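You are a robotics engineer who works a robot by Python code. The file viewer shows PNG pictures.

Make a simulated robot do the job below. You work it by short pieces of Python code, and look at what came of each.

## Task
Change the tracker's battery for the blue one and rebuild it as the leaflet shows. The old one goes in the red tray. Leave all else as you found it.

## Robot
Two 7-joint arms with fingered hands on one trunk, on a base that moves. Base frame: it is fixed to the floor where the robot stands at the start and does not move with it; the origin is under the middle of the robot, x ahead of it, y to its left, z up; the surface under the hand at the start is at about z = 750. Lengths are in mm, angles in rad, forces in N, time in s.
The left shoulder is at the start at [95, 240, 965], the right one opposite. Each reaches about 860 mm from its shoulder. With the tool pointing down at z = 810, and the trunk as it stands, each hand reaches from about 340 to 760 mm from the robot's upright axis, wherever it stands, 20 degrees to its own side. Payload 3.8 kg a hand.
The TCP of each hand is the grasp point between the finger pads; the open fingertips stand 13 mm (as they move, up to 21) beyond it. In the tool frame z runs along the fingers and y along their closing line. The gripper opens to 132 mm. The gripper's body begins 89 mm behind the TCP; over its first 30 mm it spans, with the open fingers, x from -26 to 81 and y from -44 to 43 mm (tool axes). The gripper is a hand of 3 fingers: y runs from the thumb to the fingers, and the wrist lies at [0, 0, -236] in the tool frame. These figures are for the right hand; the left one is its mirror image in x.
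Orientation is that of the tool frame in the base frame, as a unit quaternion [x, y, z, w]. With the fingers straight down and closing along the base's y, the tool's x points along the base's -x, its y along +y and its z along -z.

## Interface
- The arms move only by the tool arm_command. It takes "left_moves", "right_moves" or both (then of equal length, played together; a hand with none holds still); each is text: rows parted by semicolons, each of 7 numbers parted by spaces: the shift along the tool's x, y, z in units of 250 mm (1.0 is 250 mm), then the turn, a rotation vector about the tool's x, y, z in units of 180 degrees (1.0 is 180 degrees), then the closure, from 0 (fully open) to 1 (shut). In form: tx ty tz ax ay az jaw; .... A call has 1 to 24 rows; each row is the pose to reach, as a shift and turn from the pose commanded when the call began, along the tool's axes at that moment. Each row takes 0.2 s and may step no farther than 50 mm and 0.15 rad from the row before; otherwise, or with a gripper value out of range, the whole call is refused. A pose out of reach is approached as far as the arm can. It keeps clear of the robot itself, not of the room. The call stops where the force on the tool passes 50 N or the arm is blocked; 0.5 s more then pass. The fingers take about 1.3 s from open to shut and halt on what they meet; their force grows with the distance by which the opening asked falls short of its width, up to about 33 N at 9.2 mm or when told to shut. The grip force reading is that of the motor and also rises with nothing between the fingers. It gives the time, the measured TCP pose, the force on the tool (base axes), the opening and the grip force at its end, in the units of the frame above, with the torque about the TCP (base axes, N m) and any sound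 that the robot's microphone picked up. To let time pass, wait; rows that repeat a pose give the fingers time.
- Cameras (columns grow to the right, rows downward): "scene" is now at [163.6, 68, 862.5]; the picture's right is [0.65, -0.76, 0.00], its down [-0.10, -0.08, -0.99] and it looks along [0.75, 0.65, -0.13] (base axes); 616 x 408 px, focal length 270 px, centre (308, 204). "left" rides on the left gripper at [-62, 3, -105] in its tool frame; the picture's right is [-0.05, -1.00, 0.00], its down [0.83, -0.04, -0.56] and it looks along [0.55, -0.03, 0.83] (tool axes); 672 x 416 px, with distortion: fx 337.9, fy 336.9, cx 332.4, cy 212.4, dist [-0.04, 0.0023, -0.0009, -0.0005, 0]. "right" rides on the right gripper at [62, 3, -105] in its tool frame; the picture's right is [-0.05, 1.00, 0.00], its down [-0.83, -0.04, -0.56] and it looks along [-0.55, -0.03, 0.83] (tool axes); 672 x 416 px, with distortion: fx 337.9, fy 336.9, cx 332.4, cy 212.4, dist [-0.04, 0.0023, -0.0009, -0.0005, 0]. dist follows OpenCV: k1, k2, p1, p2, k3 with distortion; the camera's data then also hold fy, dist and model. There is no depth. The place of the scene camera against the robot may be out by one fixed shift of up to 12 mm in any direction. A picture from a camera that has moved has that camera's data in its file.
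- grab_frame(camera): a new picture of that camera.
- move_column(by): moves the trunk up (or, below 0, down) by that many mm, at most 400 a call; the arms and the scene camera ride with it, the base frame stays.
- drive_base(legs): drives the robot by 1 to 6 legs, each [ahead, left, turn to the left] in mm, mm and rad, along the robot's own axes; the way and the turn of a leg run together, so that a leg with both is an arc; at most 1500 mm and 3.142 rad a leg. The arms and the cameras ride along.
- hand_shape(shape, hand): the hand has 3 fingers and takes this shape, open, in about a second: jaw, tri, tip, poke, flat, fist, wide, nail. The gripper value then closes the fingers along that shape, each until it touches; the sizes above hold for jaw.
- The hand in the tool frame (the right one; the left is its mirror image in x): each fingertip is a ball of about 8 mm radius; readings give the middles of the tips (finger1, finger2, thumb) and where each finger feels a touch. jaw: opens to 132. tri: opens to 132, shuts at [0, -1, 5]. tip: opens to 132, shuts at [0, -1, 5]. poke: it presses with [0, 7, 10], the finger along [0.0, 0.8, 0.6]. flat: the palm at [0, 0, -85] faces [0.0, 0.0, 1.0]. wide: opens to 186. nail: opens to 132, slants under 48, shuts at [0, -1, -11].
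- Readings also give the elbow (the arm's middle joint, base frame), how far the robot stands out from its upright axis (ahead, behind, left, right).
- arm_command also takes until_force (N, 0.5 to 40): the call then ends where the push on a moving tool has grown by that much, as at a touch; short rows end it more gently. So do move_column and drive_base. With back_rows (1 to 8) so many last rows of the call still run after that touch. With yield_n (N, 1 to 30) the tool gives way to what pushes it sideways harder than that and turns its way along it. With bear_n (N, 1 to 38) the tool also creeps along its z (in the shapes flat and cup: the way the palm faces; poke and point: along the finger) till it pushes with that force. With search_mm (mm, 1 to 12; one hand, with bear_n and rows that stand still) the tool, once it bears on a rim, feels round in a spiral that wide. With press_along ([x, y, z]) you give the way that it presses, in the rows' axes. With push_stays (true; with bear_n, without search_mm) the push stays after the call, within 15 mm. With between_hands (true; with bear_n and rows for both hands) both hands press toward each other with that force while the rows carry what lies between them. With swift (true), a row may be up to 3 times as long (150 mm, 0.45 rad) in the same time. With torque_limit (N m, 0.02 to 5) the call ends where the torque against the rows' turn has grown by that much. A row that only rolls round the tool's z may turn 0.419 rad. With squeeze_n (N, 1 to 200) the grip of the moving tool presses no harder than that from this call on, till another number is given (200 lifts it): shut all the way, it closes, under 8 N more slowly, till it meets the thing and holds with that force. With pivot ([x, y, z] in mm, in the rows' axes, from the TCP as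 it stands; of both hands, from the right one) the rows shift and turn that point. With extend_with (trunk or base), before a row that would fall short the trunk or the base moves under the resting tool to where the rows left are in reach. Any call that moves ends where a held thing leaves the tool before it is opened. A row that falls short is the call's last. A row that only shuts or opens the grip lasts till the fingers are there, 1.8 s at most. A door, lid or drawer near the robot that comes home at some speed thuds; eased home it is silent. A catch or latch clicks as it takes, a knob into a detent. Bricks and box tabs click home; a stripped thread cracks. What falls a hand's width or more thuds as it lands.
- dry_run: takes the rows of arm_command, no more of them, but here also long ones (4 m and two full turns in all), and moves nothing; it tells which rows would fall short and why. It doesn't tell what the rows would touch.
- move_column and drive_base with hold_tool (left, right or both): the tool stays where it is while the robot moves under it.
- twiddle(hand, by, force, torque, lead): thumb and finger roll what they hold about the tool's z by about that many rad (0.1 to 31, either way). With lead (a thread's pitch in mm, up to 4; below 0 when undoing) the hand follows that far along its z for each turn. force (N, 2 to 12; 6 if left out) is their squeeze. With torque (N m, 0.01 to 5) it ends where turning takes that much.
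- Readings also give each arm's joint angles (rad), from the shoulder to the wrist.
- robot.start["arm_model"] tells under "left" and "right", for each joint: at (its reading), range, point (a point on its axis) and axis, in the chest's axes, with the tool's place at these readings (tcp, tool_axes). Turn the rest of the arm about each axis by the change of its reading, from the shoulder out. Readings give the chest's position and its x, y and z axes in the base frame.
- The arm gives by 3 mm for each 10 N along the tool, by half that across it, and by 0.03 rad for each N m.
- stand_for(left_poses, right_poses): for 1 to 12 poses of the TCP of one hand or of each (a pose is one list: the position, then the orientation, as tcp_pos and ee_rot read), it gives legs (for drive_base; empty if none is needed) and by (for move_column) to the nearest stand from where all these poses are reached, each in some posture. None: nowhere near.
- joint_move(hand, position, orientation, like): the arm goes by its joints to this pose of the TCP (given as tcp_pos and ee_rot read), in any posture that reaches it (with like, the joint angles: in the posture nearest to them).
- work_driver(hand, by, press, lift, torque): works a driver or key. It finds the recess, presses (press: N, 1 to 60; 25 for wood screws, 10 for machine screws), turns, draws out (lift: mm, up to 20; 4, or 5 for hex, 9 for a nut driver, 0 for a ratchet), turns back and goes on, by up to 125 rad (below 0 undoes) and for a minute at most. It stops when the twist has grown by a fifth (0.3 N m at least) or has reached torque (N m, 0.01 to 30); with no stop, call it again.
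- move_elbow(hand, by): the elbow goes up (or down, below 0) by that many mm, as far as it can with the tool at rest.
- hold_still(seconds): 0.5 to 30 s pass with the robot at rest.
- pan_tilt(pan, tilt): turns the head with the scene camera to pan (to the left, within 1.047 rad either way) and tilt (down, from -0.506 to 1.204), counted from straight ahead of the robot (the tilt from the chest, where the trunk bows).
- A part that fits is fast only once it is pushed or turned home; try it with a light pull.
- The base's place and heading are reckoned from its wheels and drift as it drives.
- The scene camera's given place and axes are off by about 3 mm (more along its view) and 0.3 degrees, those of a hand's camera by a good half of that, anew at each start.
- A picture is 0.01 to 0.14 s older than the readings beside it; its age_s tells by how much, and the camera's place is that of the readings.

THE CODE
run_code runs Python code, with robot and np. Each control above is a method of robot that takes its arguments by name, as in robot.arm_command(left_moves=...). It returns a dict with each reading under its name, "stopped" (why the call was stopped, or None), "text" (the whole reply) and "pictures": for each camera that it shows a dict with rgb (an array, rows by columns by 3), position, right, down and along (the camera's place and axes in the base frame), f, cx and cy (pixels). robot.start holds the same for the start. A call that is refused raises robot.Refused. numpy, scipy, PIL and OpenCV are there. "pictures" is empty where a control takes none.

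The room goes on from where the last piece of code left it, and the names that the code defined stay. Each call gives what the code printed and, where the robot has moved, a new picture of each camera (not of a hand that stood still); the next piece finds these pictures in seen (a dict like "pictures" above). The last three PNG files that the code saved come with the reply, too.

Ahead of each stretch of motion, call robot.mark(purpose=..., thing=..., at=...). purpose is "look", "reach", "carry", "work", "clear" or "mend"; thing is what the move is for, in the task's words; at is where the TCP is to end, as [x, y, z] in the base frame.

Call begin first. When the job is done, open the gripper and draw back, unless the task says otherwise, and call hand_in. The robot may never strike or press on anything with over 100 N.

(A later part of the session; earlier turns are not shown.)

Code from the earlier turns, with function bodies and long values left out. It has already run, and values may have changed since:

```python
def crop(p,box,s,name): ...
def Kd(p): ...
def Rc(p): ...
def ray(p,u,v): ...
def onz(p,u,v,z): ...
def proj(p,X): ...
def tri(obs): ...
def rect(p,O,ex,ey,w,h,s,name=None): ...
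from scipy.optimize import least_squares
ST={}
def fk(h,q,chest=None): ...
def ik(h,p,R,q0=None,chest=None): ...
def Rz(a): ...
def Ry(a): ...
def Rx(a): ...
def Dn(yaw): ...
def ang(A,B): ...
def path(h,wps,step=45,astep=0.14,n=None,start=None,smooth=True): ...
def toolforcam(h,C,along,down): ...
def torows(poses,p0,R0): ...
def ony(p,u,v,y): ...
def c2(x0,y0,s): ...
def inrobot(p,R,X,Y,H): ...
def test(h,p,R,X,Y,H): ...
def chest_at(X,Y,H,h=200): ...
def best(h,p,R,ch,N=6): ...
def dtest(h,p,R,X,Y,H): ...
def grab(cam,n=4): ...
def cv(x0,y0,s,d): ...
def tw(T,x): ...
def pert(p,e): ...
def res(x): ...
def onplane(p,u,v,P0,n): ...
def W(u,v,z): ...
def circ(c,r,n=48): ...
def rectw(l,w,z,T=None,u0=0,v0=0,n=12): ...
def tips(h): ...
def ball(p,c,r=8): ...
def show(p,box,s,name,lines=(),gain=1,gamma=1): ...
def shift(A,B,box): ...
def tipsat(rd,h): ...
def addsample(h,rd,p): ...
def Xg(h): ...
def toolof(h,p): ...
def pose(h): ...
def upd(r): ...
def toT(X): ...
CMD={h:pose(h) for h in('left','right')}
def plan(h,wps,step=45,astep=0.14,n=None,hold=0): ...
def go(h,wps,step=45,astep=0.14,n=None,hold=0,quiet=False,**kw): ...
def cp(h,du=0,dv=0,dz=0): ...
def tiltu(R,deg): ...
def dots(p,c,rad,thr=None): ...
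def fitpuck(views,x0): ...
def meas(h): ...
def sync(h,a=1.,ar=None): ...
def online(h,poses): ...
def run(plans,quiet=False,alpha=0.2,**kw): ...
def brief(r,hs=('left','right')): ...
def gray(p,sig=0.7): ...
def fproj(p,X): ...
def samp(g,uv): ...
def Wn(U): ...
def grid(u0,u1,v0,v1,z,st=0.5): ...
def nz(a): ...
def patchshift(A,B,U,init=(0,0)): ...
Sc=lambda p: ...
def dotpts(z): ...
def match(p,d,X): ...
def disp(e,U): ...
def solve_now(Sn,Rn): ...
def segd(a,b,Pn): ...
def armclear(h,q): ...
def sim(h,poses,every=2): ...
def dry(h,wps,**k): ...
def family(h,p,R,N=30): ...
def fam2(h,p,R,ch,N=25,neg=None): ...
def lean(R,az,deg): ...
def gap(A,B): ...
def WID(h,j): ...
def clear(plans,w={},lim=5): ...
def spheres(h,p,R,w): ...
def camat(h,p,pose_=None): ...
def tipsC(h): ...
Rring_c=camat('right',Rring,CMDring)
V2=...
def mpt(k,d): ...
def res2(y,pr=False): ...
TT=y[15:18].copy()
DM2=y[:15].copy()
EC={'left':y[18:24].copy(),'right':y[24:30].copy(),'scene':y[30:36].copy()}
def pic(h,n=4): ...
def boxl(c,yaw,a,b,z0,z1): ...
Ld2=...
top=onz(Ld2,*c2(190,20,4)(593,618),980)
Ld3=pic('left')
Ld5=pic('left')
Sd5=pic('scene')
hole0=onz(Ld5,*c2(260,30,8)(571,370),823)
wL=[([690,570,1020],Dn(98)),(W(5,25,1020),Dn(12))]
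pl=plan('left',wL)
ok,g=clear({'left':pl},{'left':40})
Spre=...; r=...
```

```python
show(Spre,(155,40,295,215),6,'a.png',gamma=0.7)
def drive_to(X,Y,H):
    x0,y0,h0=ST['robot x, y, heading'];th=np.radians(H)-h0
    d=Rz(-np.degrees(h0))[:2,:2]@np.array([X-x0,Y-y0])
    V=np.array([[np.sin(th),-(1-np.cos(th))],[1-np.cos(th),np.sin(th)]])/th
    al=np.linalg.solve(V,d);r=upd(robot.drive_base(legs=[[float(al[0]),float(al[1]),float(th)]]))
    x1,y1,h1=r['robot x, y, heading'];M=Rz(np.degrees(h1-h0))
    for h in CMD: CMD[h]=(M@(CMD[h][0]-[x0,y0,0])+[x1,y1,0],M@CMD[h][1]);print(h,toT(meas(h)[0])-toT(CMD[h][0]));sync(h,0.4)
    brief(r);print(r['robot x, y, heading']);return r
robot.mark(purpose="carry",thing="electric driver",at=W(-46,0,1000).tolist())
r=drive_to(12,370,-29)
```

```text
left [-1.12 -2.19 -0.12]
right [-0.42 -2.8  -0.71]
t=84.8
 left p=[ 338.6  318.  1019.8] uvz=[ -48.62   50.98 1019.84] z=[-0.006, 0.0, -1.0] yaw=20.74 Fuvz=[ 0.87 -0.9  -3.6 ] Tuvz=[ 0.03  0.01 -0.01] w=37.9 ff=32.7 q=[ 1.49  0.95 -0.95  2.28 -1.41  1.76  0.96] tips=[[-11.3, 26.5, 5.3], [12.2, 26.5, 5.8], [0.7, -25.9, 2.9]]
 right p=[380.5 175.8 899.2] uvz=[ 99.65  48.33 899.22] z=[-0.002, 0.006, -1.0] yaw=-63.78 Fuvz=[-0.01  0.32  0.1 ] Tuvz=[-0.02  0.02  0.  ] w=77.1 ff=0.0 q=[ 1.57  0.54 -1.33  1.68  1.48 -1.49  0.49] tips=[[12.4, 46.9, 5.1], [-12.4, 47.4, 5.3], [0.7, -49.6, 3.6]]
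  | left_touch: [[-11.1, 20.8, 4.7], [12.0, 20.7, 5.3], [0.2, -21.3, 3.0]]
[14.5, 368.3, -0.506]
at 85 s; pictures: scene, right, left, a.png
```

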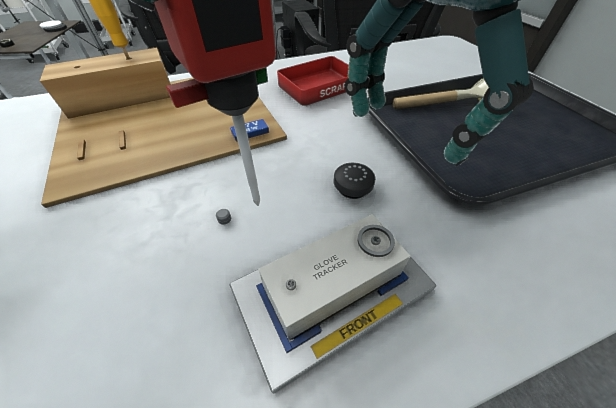

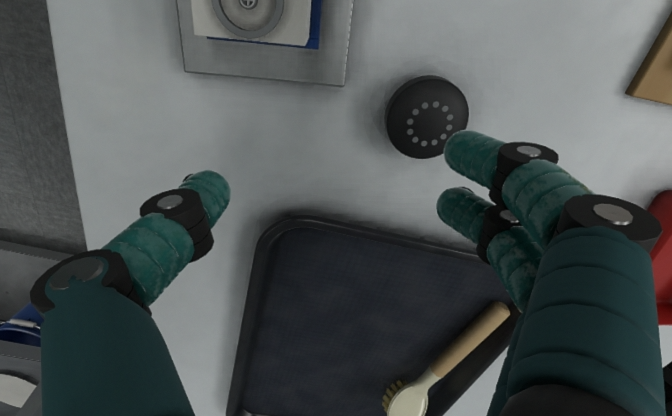

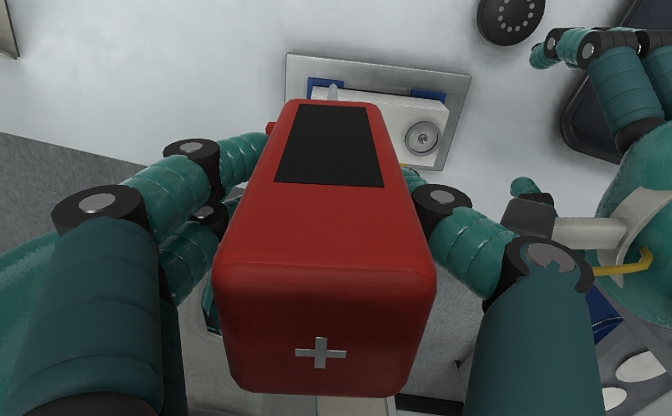

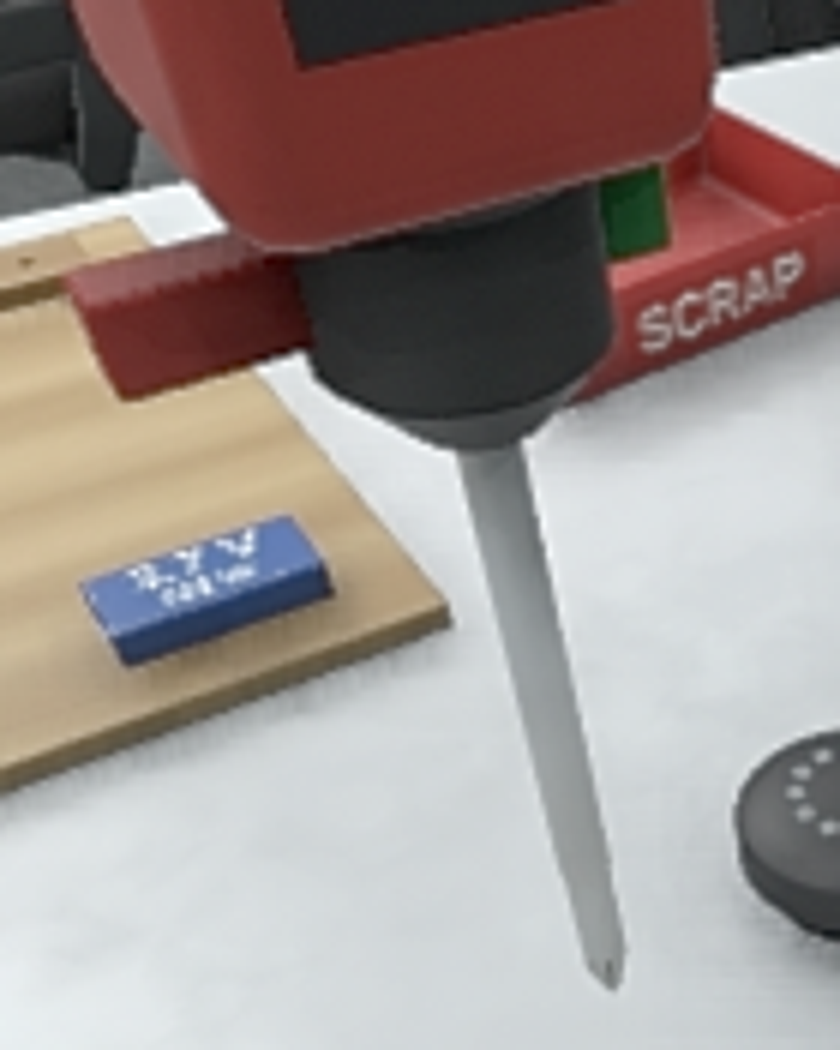

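```python
Spost=grab('scene',6);Lpost=pic('left');Rpost=pic('right')
show(Spost,(220,180,445,400),5,'a.png');show(Lpost,(275,40,485,180),6,'b.png');show(Rpost,(165,0,485,170),4,'c.png')
```

```text
at 85 s; pictures: a.png, b.png, c.png
```

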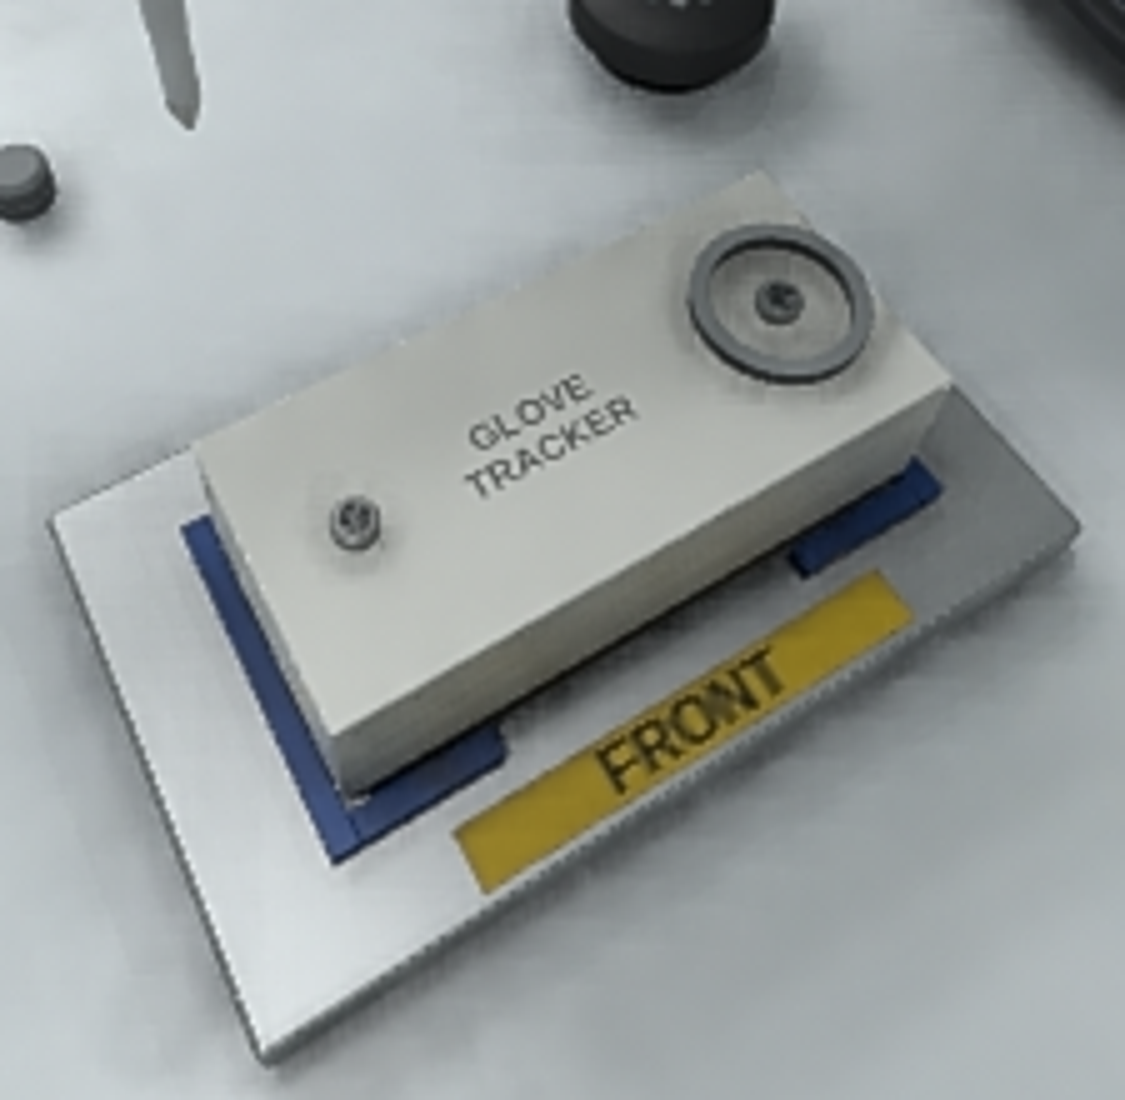

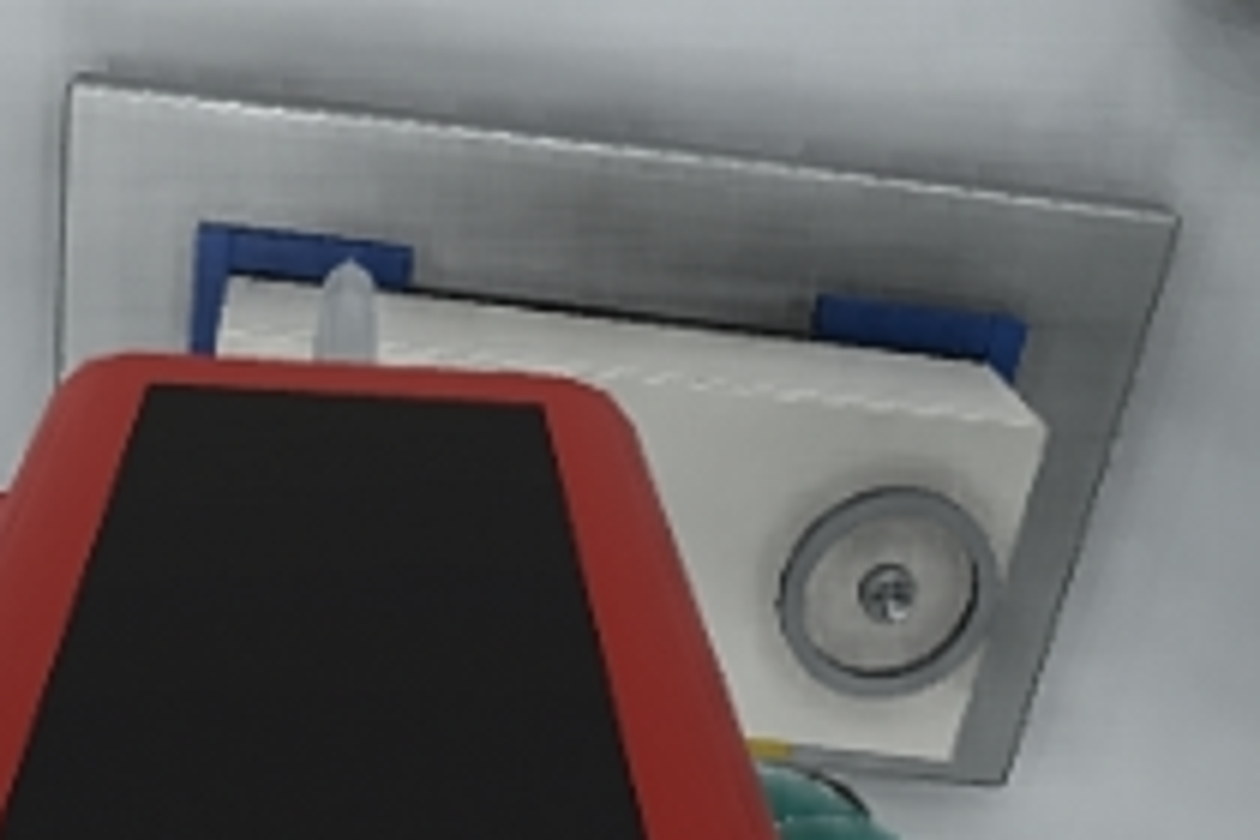

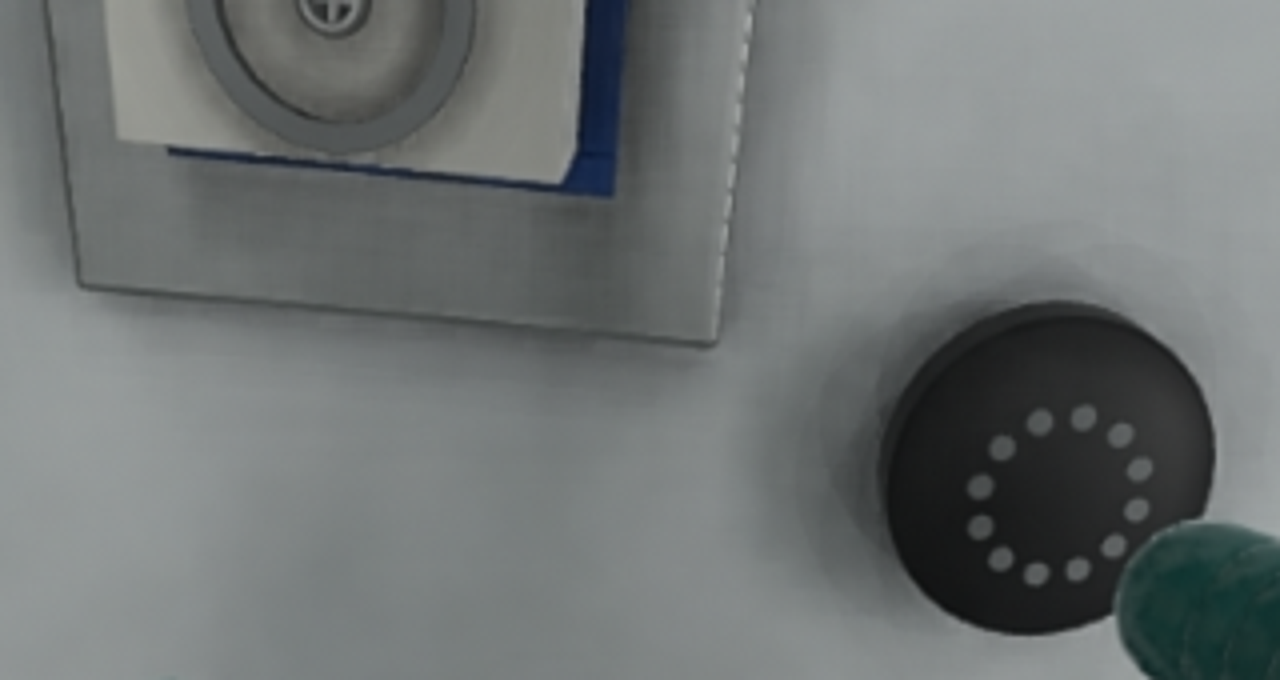

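```python
Lp0=camat('left',grab('left'));Rp0=camat('right',grab('right'))
V3=[(n,p,o,0) for n,p,o in V2 if p is not Rring_c]+[
('S',Spost,cv(220,180,5,dict(ctFL=(332,733),ctBL=(192,445),ctFR=(951,383),ctBR=(760,171),cbFL=(348,797),blFL=(333,857),blBL=(181,527),blFR=(943,484),plFL=(261,1053),plBL=(49,522),plFR=(1080,523),ring=(780,300),scR=(779,296),scL=(353,515),tip=(192,129),lbFL=(487,894),lbBL=(453,833),lbBR=(875,568),lbFR=(913,617))),1),
('L',Lp0,cv(275,40,6,dict(plBL=(70,85),plBR=(1180,219),plFR=(1005,784),blBL=(199,229),blBR=(1027,325),cbBL=(231,277),cbBR=(988,364),ctBR=(1048,428),ctFR=(951,758),ring=(890,594),scR=(890,597),tip=(353,257))),1),
('R',Rp0,cv(165,0,4,dict(plFR=(80,289),plBR=(718,345),ctFR=(117,139),ctBR=(562,185),blBR=(615,198))),1)]
_m=mpt
def mpt3(k,d):
    if k=='scL': return np.array([-d[10],0,d[13]])
    if k[:2]=='lb': return np.array([d[15]*(1 if k[3]=='R' else -1),d[16] if k[2]=='F' else d[17],d[6]])
    return _m(k,d)
def res3(y,pr=False):
    d=y[:18];T=[y[18:21],y[21:24]];E={'L':y[24:30],'R':y[30:36],'S':y[36:42]};tp=y[42:45];out=[]
    for i,(n,p,o,f) in enumerate(V3):
        e=y[45+6*i:51+6*i];q=pert(p,e+E[n])
        if p is Lp0: tipw=q['position']+Rc(q)@tp
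    for i,(n,p,o,f) in enumerate(V3):
        e=y[45+6*i:51+6*i];q=pert(p,e+E[n]);rr=[(proj(q,tipw if k=='tip' else tw(T[f],mpt3(k,d)))[0]-uv) for k,uv in o.items()]
        if pr: print(n,np.abs(rr).max().round(2),e)
        out+=list(np.ravel(rr)/0.4);out+=list(e/([1.5,1.5,1.5,3,3,3] if n=='S' else [.6,.6,.6,2,2,2]))
    for n,p,off in(('R',V2[0][1],(1.6,-1.2)),('L',V2[1][1],(-1.3,-1.0))):
        X=p['tool'][0]+p['tool'][1]@[0,0,5];out+=list((proj(pert(p,E[n]),X)[0]-proj(p,X)[0]-off)/1.0)
    out+=list(E['L']/[1.2,1.2,2,3,3,3])+list(E['R']/[1.2,1.2,2,3,3,3])+list(E['S']/[8,8,8,6,6,6])+[(d[2]-809.8)/.4,(d[0]-130)/.1,(d[1]-58)/.1]
    if pr: return tipw
    return np.array(out)
s=least_squares(res3,np.r_[DM2,45,-53,-41,TT,TT,EC['left'],EC['right'],EC['scene'],0,-100,250,np.zeros(6*len(V3))],loss='soft_l1',f_scale=1.5);y=s.x;print(np.sqrt(np.mean(s.fun**2)));tipw=res3(y,True)
print('cover',y[:4],'plate',y[4:7],'blue',y[7:10],'half,cap,puck,screw,ring',y[10:15],'label',y[15:18]);print(y[18:24]);print(y[24:42].reshape(3,6))
i=[k for k,v in enumerate(V3) if v[1] is Lp0][0];ePose=y[45+6*i:51+6*i]
tl=toolof('left',pert(Lp0,ePose));print('tip in tool',tl[1].T@(tipw-tl[0]),CMD['left'][1].T@(tipw-CMD['left'][0]))
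```

```text
0.9708928401260275
R 1.05 [-0.1   0.04 -1.65 -2.36  1.42 -0.76]
L 1.12 [-0.06 -0.1  -0.36 -0.94  1.96  3.57]
L 0.73 [-0.45  0.66  1.03 -1.51 -0.83 -1.5 ]
S 2.53 [-0.18 -0.42 -0.5  -1.8   1.23  0.51]
R 0.45 [ 0.08  1.37  0.62 -0.55 -1.11  0.65]
L 1.04 [ 0.11 -0.23 -0.16  0.82  0.96 -0.69]
S 1.12 [-0.06  0.25  0.21  0.87 -1.96 -0.28]
L 0.44 [-0.04 -0.02 -0.18  0.49 -1.6  -0.41]
R 0.67 [-0.12 -0.17  0.37  0.67 -0.05  0.06]
cover [129.98  57.95 809.48 774.77] plate [188.89 108.73 762.83] blue [142.62  70.13 769.09] half,cap,puck,screw,ring [ 46.2  822.81 839.91 813.51 812.6 ] label [ 50.08 -52.32 -40.81]
[305.12 256.38  17.46 306.06 256.93  17.78]
[[  0.04   0.19   0.03  -1.87   2.27  -0.17]
 [ -0.64   0.35   0.18  -2.51   0.38  -0.1 ]
 [ -8.06  -4.96 -10.6   -3.51  -2.52   0.9 ]]
tip in tool [ -2.56  -1.68 157.87] [ -2.78  -1.19 157.77]
at 85 s; pictures: none, as the robot has not moved
```

```python
TTold=np.array([*y[18:21]]);TT=y[21:24].copy();DM3=y[:18].copy();EC={'left':y[24:30].copy(),'right':y[30:36].copy()}
i=[k for k,v in enumerate(V3) if v[1] is Spost][0];EC['scene']=y[36:42]+y[45+6*i:51+6*i];SREF=pert(Spost,EC['scene'])
YR=TT[2]-90;YL=TT[2]+90;azu=YR
TIP=np.array([-2.6,-1.5,157.8]);ZC=809.6;ZP=762.5;HS=46.2
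def pic(h,n=4):
    if h=='scene': return pert(grab(h,n),EC[h])
    return pert(camat(h,grab(h,n)),EC[h])
p0,R0=CMD['left'];a=c2(155,40,6)
for n,uv in dict(red_top_near=(72,300),red_bot=(118,402),green_top=(665,168),green_bot=(670,245)).items():
    X=onplane(SREF,*a(*uv),p0+R0@[4.5-1,0,0],R0[:,0]);print(n,R0.T@(X-p0))
for n,uv in dict(noseL=(312,365),noseR=(612,335),shaft=(490,448)).items():
    X=onplane(SREF,*a(*uv),p0+R0@[-1,0,0],R0[:,0]);print(n,R0.T@(X-p0))
Lp=pic('left');X=onplane(Lp,321.5,353,p0+R0@[0,0,-60],R0[:,2]);print('top',R0.T@(X-p0))
X=onplane(Lp,265.3,129,p0+R0@[0,0,56],R0[:,2]);print('red end, top edge',R0.T@(X-p0))
```

```text
red_top_near [ 3.5  32.07 46.72]
red_bot [ 3.5  31.72 55.5 ]
green_top [  3.5  -19.91  48.07]
green_bot [  3.5  -19.52  54.96]
noseL [-1.   14.71 59.12]
noseR [ -1.   -14.18  64.25]
shaft [-1.    0.34 71.93]
top [  6.83   1.56 -60.  ]
red end, top edge [-1.52 32.5  56.  ]
at 85 s; pictures: none, as the robot has not moved
```

```python
HOLD={'driver':True}
_sph=spheres
def spheres(h,p,R,w):
    c,r=_sph(h,p,R,w)
    if h=='left':
        o=[((36,0,-130),16),((36,12,-118),14),((36,-12,-118),14)]
        if HOLD['driver']: o+=[((sx*10,sy*10,z),12) for sx in(-1,1) for sy in(-1,1) for z in(-50,-30,-10,10,30)]+[((0,0,56),15)]+[((-2,-1,z),3) for z in range(75,160,8)]
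    else: o=[((-36,0,-130),16),((-36,12,-118),14),((-36,-12,-118),14)]
    return np.vstack([c,[p+R@np.array(a,float) for a,b in o]]),np.r_[r,[b for a,b in o]]
UU=Rz(TT[2]-90)[:,0];VV=Rz(TT[2]-90)[:,1]
pLb=W(-20,60,1030);RLb=Dn(YL);RRb=lean(Dn(YR),azu,68)
red=pLb+RLb@[-0.5,32,52.5]
pRb=red-VV*14-RRb@[0,-44.5,4]
wL=[(pLb,RLb)];wR=[(pRb+UU*95+[0,0,-25],lean(Dn(YR),azu,50),0.455),(pRb+UU*45,RRb),(pRb,RRb)]
pR=plan('right',wR,step=30);pLl=plan('left',wL)
ok,g=clear({'right':pR,'left':pLl},{'left':38},lim=6);print(len(pR),len(pLl),gap(spheres('right',pRb+VV*19,RRb,72),spheres('left',pLb,RLb,38)))
sim('right',pR,4);sim('left',pLl,5)
if ok and dry('left',wL) and dry('right',wR):
    robot.mark(purpose="reach",thing="driver's direction bar",at=pRb.tolist())
    r=run({'right':pR,'left':pLl})
    Rb=pic('right');Sb=pic('scene');Lb=pic('left')
```

```text
gaps [23, 28, 37, 50, 65, 80, 78, 56, 35, 19, 15]
11 11 3.721806407888266
0 [ 97.  49. 908.] e0.0 [ 1.54  0.55 -1.27  1.61  1.57 -1.47  0.41] elbow [ 176.  -54. 1156.] leaflet 472
4 [ 84.  56. 939.] e0.0 [ 1.39  0.56 -1.07  1.37  1.94 -1.51  0.18] elbow [ 159.  -64. 1118.] leaflet 459
8 [ 36.  58. 975.] e0.0 [ 1.24  0.47 -0.92  1.23  2.24 -1.55  0.1 ] elbow [ 151.  -48. 1064.] leaflet 413
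10 [-17.  58. 979.] e0.0 [ 1.2   0.43 -0.93  1.35  2.24 -1.44  0.17] elbow [ 150.  -38. 1049.] leaflet 362
0 [ -45.   52. 1021.] e0.0 [ 1.5   0.96 -0.96  2.27 -1.41  1.75  1.08] elbow [ 477.  576. 1200.] leaflet 207
5 [ -33.   56. 1025.] e0.0 [ 1.54  0.96 -1.    2.22 -1.4   1.73  1.74] elbow [ 476.  571. 1211.] leaflet 215
10 [ -20.   60. 1030.] e0.0 [ 1.59  0.95 -1.04  2.17 -1.39  1.7   2.39] elbow [ 476.  565. 1222.] leaflet 223
every row is in reach
every row is in reach
right cmd [-16.79  58.5  979.  ] meas-cmd [-1.21 -2.72  1.36] deg 0.13
left cmd [ -20.   60. 1030.] meas-cmd [-1.66 -2.5   0.47] deg 0.28
t=87.4
 right p=[353.7 291.1 980.4] uvz=[-18.    55.78 980.36] z=[-0.927, 0.002, -0.374] yaw=-72.27 Fuvz=[-0.16 -0.16 -0.5 ] Tuvz=[-0.02 -0.02 -0.01] w=72.0 ff=0.1 q=[ 1.2   0.45 -0.94  1.38  2.25 -1.42  0.18] tips=[[11.8, 44.0, 4.6], [-12.0, 44.2, 4.5], [-0.2, -46.2, 4.3]]
 left p=[ 354.2  295.1 1030.5] uvz=[ -21.66   57.5  1030.47] z=[-0.005, -0.0, -1.0] yaw=107.84 Fuvz=[-1.69  1.28 -2.9 ] Tuvz=[ 0.01 -0.03 -0.01] w=37.9 ff=32.6 q=[ 1.59  0.94 -1.03  2.17 -1.39  1.71  2.4 ] tips=[[-11.3, 26.5, 5.3], [12.2, 26.5, 5.8], [0.7, -25.9, 2.9]]
  | left_touch: [[-11.7, 20.9, 5.0], [11.6, 21.0, 5.2], [0.2, -20.8, 2.9]]
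at 87 s; pictures: scene, right, left
```

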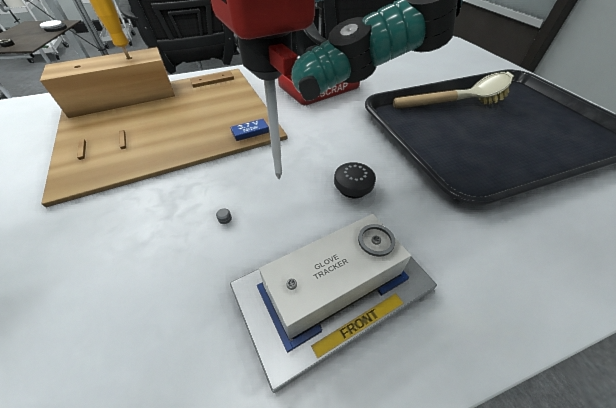

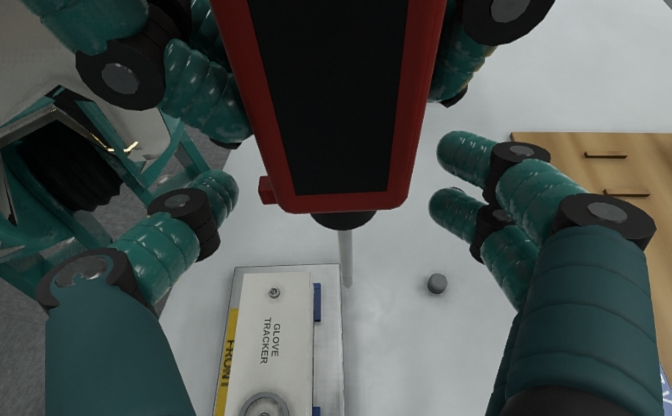

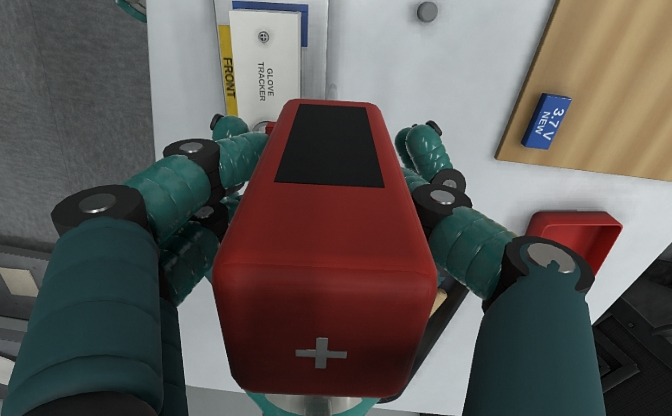

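```python
SOFF=-1.0*UU-2.0*VV;TT[:2]+=SOFF[:2]
for h in CMD: CMD[h]=(CMD[h][0]-0.72*UU-1.48*VV,CMD[h][1])
def pic(h,n=4):
    if h=='scene':
        q=pert(grab(h,n),EC[h]);q['position']=q['position']+SOFF;return q
    return pert(camat(h,grab(h,n)),EC[h])
SREF['position']=SREF['position']+SOFF
robot.mark(purpose="work",thing="driver's direction bar",at=cp('right',dv=20).tolist())
r=go('right',[(cp('right',dv=22),)],step=4,until_force=9);brief(r,('left',))
Rb2=pic('right');Lb2=pic('left')
A=np.vstack([Rb['rgb'][130:260,190:480],Rb2['rgb'][130:260,190:480]]);crop(A,(0,0,290,260),4,'a.png')
```

```text
right cmd [-16.75  80.48 979.27] meas-cmd [ 0.49  0.02 -0.64] deg 0.07
t=89.0
 right p=[375.5 297.3 978.6] uvz=[-16.26  80.49 978.63] z=[-0.927, 0.001, -0.374] yaw=-72.38 Fuvz=[-0.47 -2.79  0.  ] Tuvz=[-0.    0.02 -0.01] w=72.7 ff=0.0 q=[ 1.24  0.39 -0.94  1.26  2.25 -1.45  0.14] tips=[[11.8, 44.0, 4.6], [-12.0, 44.2, 4.5], [-0.2, -46.2, 4.3]]
  | left_touch: [[-11.7, 21.5, 4.4], [12.1, 21.2, 5.1], [-0.6, -21.1, 3.4]]
  | right_touch: [-, -, [0.3, -38.9, 4.0]]
  | heard: click
t=89.0
 left p=[ 354.6  295.1 1030.9] uvz=[ -20.55   59.85 1030.94] z=[-0.003, 0.004, -1.0] yaw=107.66 Fuvz=[ 0.66  3.36 -4.2 ] Tuvz=[ 0.11 -0.02  0.03] w=37.8 ff=32.4 q=[ 1.59  0.94 -1.03  2.17 -1.39  1.71  2.4 ] tips=[[-11.3, 26.5, 5.3], [12.2, 26.5, 5.8], [0.7, -25.9, 2.9]]
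  | left_touch: [[-11.7, 21.5, 4.4], [12.1, 21.2, 5.1], [-0.6, -21.1, 3.4]]
  | right_touch: [-, -, [0.3, -38.9, 4.0]]
  | heard: click
at 89 s; pictures: scene, right, a.png
```

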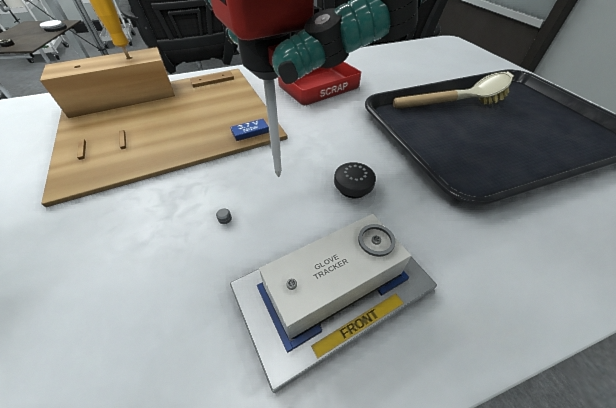

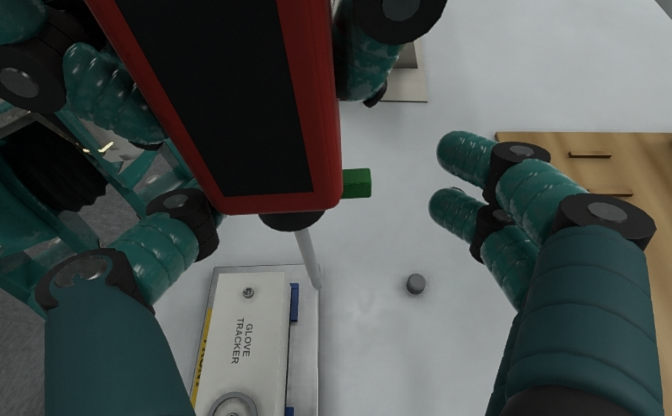

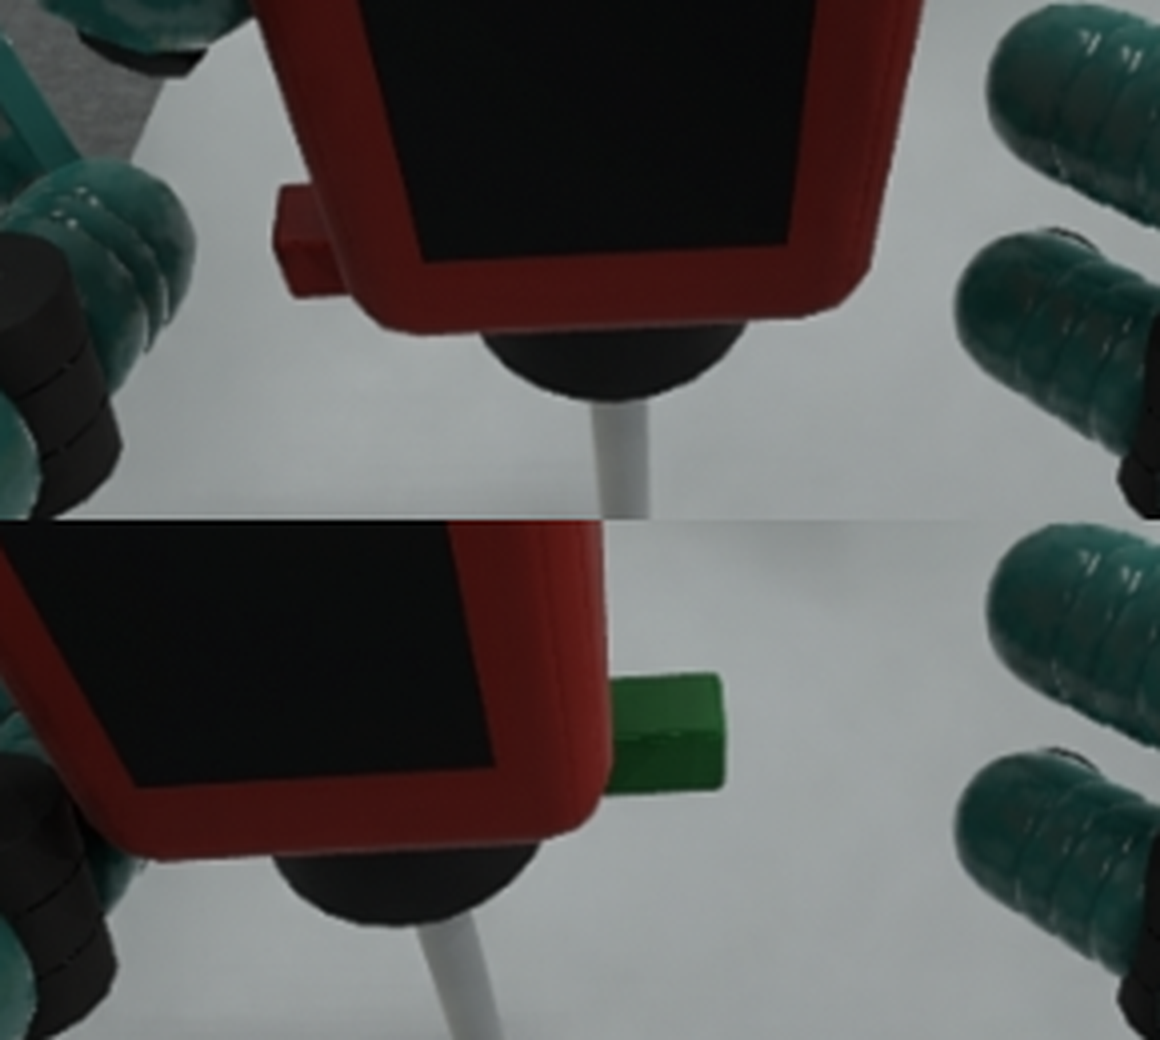

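```python
robot.mark(purpose="clear",thing="driver's direction bar",at=W(150,10,930).tolist())
wR=[(cp('right',0,-16,0),),(cp('right',60,-18,0),),(W(150,10,930),lean(Dn(YR),azu,65))]
r=go('right',wR,step=30,quiet=True)
def tcpfor(tipw,R): return np.array(tipw)-R@TIP
RS=Dn(40)
wL=[(tcpfor(W(-HS,8,836),RS),RS),(tcpfor(W(-HS,0,820),RS),RS)]
sim('left',plan('left',wL),4)
if dry('left',wL+[(tcpfor(W(-HS,0,805),RS),RS)]) and clear({'left':plan('left',wL)},{'left':38})[0]:
    robot.mark(purpose="reach",thing="left cover screw",at=wL[-1][0].tolist())
    r=go('left',wL,step=30,hold=1)
    Ls=pic('left');Ss=pic('scene');Rs=pic('right')
    tp=CMD['left'][0]+CMD['left'][1]@TIP;ov=[circ(W(-HS,0,813.5),3.5),tp[None]]
    def around(p,X,h,s,name,ov=(),**k):
        u,v=np.round(proj(p,X)[0]).astype(int);box=(u-h,v-h,u+h,v+h);show(p,box,s,name,ov,**k);print(name,box,s);return c2(box[0],box[1],s)
    ca=around(Ls,tp,25,16,'a.png',ov);cb=around(Ss,tp,25,16,'b.png',ov);cc=around(Rs,tp,25,16,'c.png',ov)
```

```text
0 [ -23.   54. 1026.] e0.0 [ 1.58  0.93 -1.04  2.2  -1.4   1.71  2.29] elbow [ 477.  562. 1217.] leaflet 221
4 [ -35.   28. 1009.] e0.0 [ 1.54  0.88 -1.04  2.28 -1.44  1.7   1.86] elbow [ 478.  550. 1202.] leaflet 216
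8 [-47.  -3. 978.] e0.0 [ 1.5   0.8  -1.09  2.35 -1.53  1.69  1.49] elbow [ 476.  529. 1178.] leaflet 209
every row is in reach
gaps [143, 143, 144, 146, 149, 152, 152, 151, 146]
left cmd [-46.61  -2.97 977.8 ] meas-cmd [-0.73 -2.38  0.07] deg 0.28
t=93.4
 left p=[284.3 300.7 977.9] uvz=[-47.33  -5.35 977.87] z=[-0.004, -0.002, -1.0] yaw=40.05 Fuvz=[ 0.38  0.19 -2.9 ] Tuvz=[ 0.05 -0.01  0.02] w=37.7 ff=33.1 q=[ 1.49  0.79 -1.08  2.35 -1.52  1.7   1.49] tips=[[-11.3, 26.5, 5.3], [12.2, 26.5, 5.8], [0.7, -25.9, 2.9]]
  | left_touch: [[-11.1, 20.6, 4.9], [11.6, 20.6, 5.0], [0.6, -21.5, 2.9]]
a.png (np.int64(308), np.int64(57), np.int64(358), np.int64(107)) 16
b.png (np.int64(266), np.int64(255), np.int64(316), np.int64(305)) 16
c.png (np.int64(298), np.int64(62), np.int64(348), np.int64(112)) 16
at 93 s; pictures: scene, right, left, a.png, b.png, c.png
```

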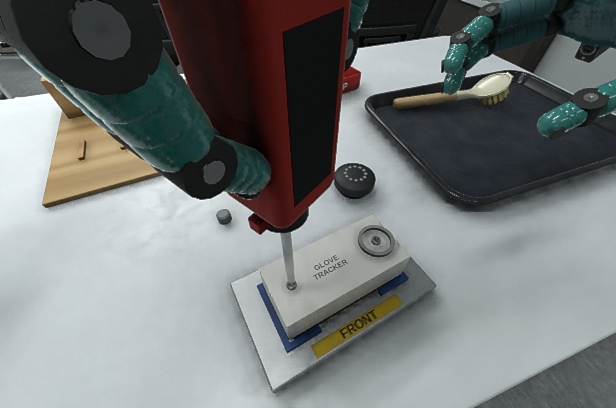

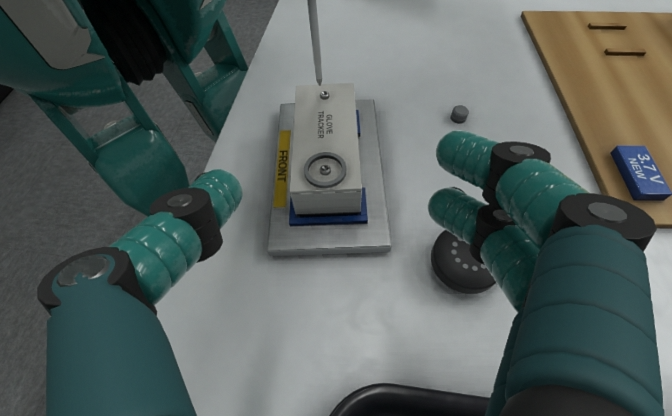

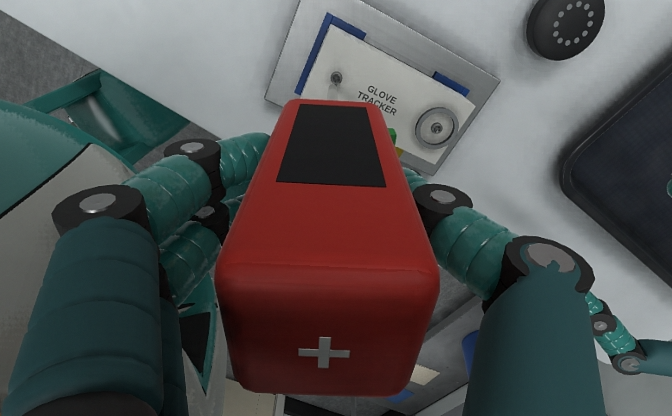

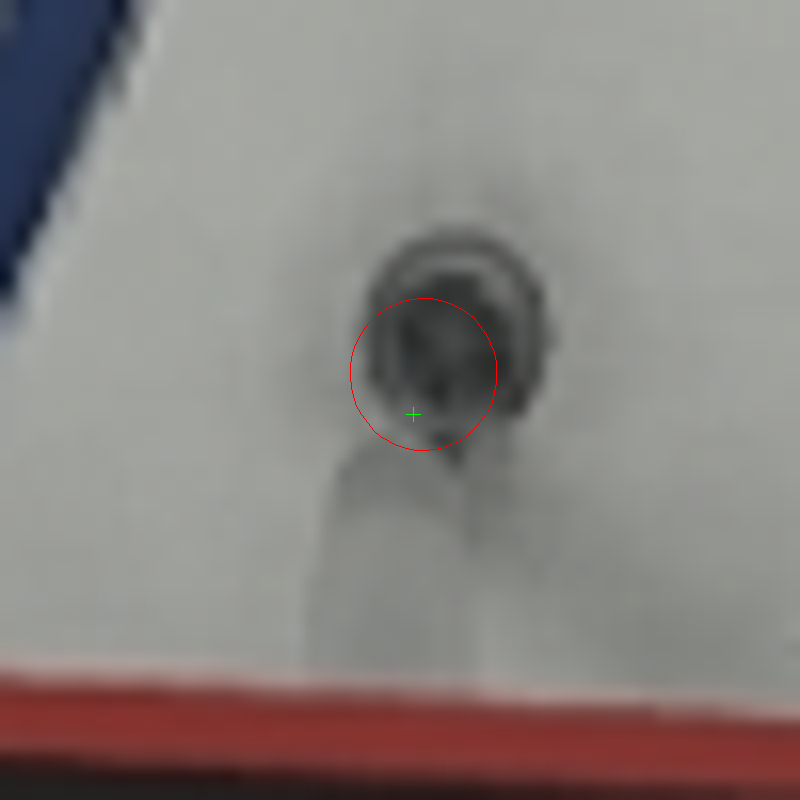

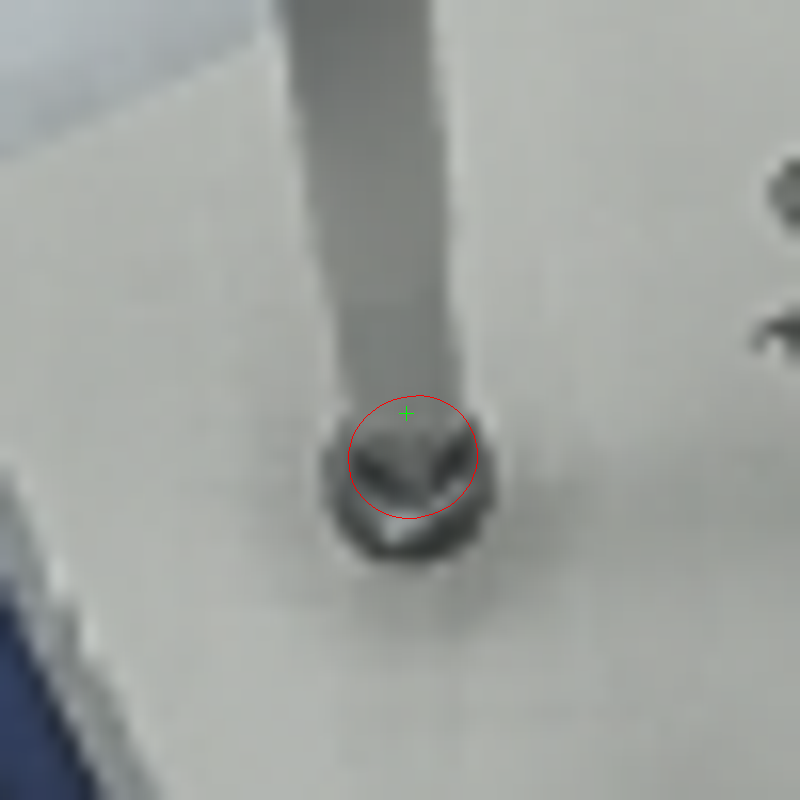

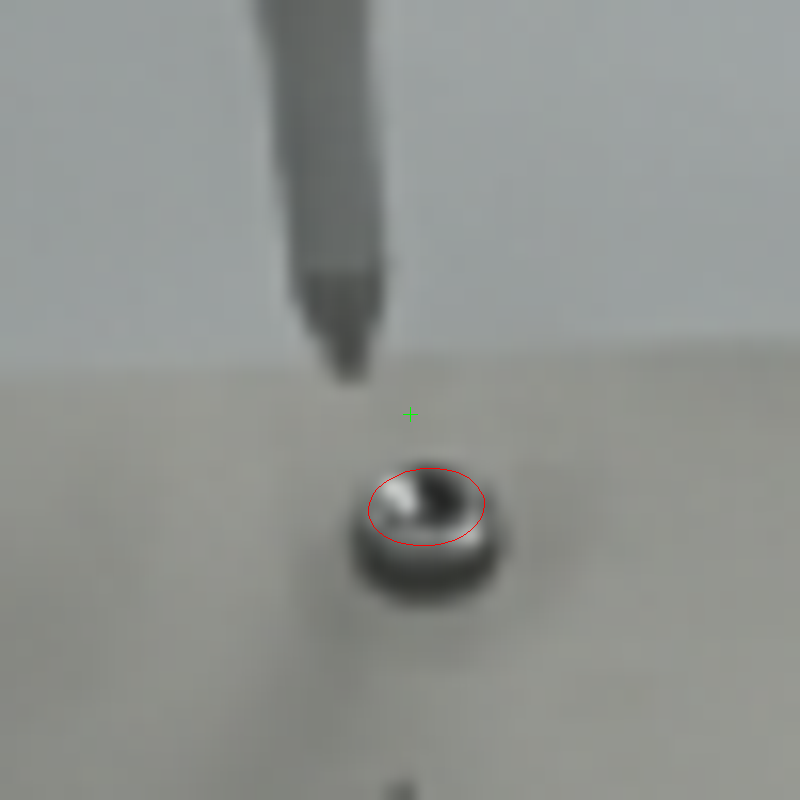

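```python
def reltri(X0,obs):
    "obs: (pic, uv of the reference X0, uv of the point)"
    X,e=tri([(p,*(np.array(b)-np.array(a)+proj(p,X0)[0])) for p,a,b in obs]);return toT(X)-toT(X0),e
d,e=reltri(W(-HS,0,813.5),[(Ls,ca(452,345),ca(402,420)),(Rs,cc(424,502),cc(350,383)),(Ss,cb(408,468),cb(408,462))]);print(d,e)
print(reltri(W(-HS,0,813.5),[(Ls,ca(452,345),ca(402,420)),(Rs,cc(424,502),cc(350,383))]))
robot.mark(purpose="reach",thing="left cover screw",at=cp('left',-d[0],-d[1],5-d[2]).tolist())
r=go('left',[(cp('left',-d[0],-d[1],5.5-d[2]),)],n=2,hold=1)
Ls=pic('left');Ss=pic('scene');Rs=pic('right');X0=W(-HS,0,816)
ca=around(Ls,X0,25,16,'a.png');cb=around(Ss,X0,25,16,'b.png');cc=around(Rs,X0,25,16,'c.png')
```

```text
[-1.29 -3.17  7.76] [array([-0.2,  0.9]), array([0.7, 0.1]), array([-0.1,  0.2])]
(array([-1.45, -3.23,  7.57]), [array([-0.4,  0.8]), array([0.7, 0.1])])
left cmd [-45.46  -0.28 975.55] meas-cmd [ 0.27 -1.28 -0.72] deg 0.21
t=94.0
 left p=[288.6 299.8 974.8] uvz=[-45.19  -1.56 974.83] z=[-0.003, -0.002, -1.0] yaw=40.17 Fuvz=[ 0.35 -0.22 -3.6 ] Tuvz=[ 0.01 -0.   -0.02] w=37.7 ff=33.2 q=[ 1.48  0.8  -1.08  2.35 -1.53  1.7   1.48] tips=[[-11.3, 26.5, 5.3], [12.2, 26.5, 5.8], [0.7, -25.9, 2.9]]
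  | left_touch: [[-12.6, 21.5, 5.1], [11.6, 21.2, 5.0], [0.2, -21.3, 3.1]]
a.png (np.int64(306), np.int64(60), np.int64(356), np.int64(110)) 16
b.png (np.int64(266), np.int64(257), np.int64(316), np.int64(307)) 16
c.png (np.int64(299), np.int64(66), np.int64(349), np.int64(116)) 16
at 94 s; pictures: scene, left, a.png, b.png, c.png
```

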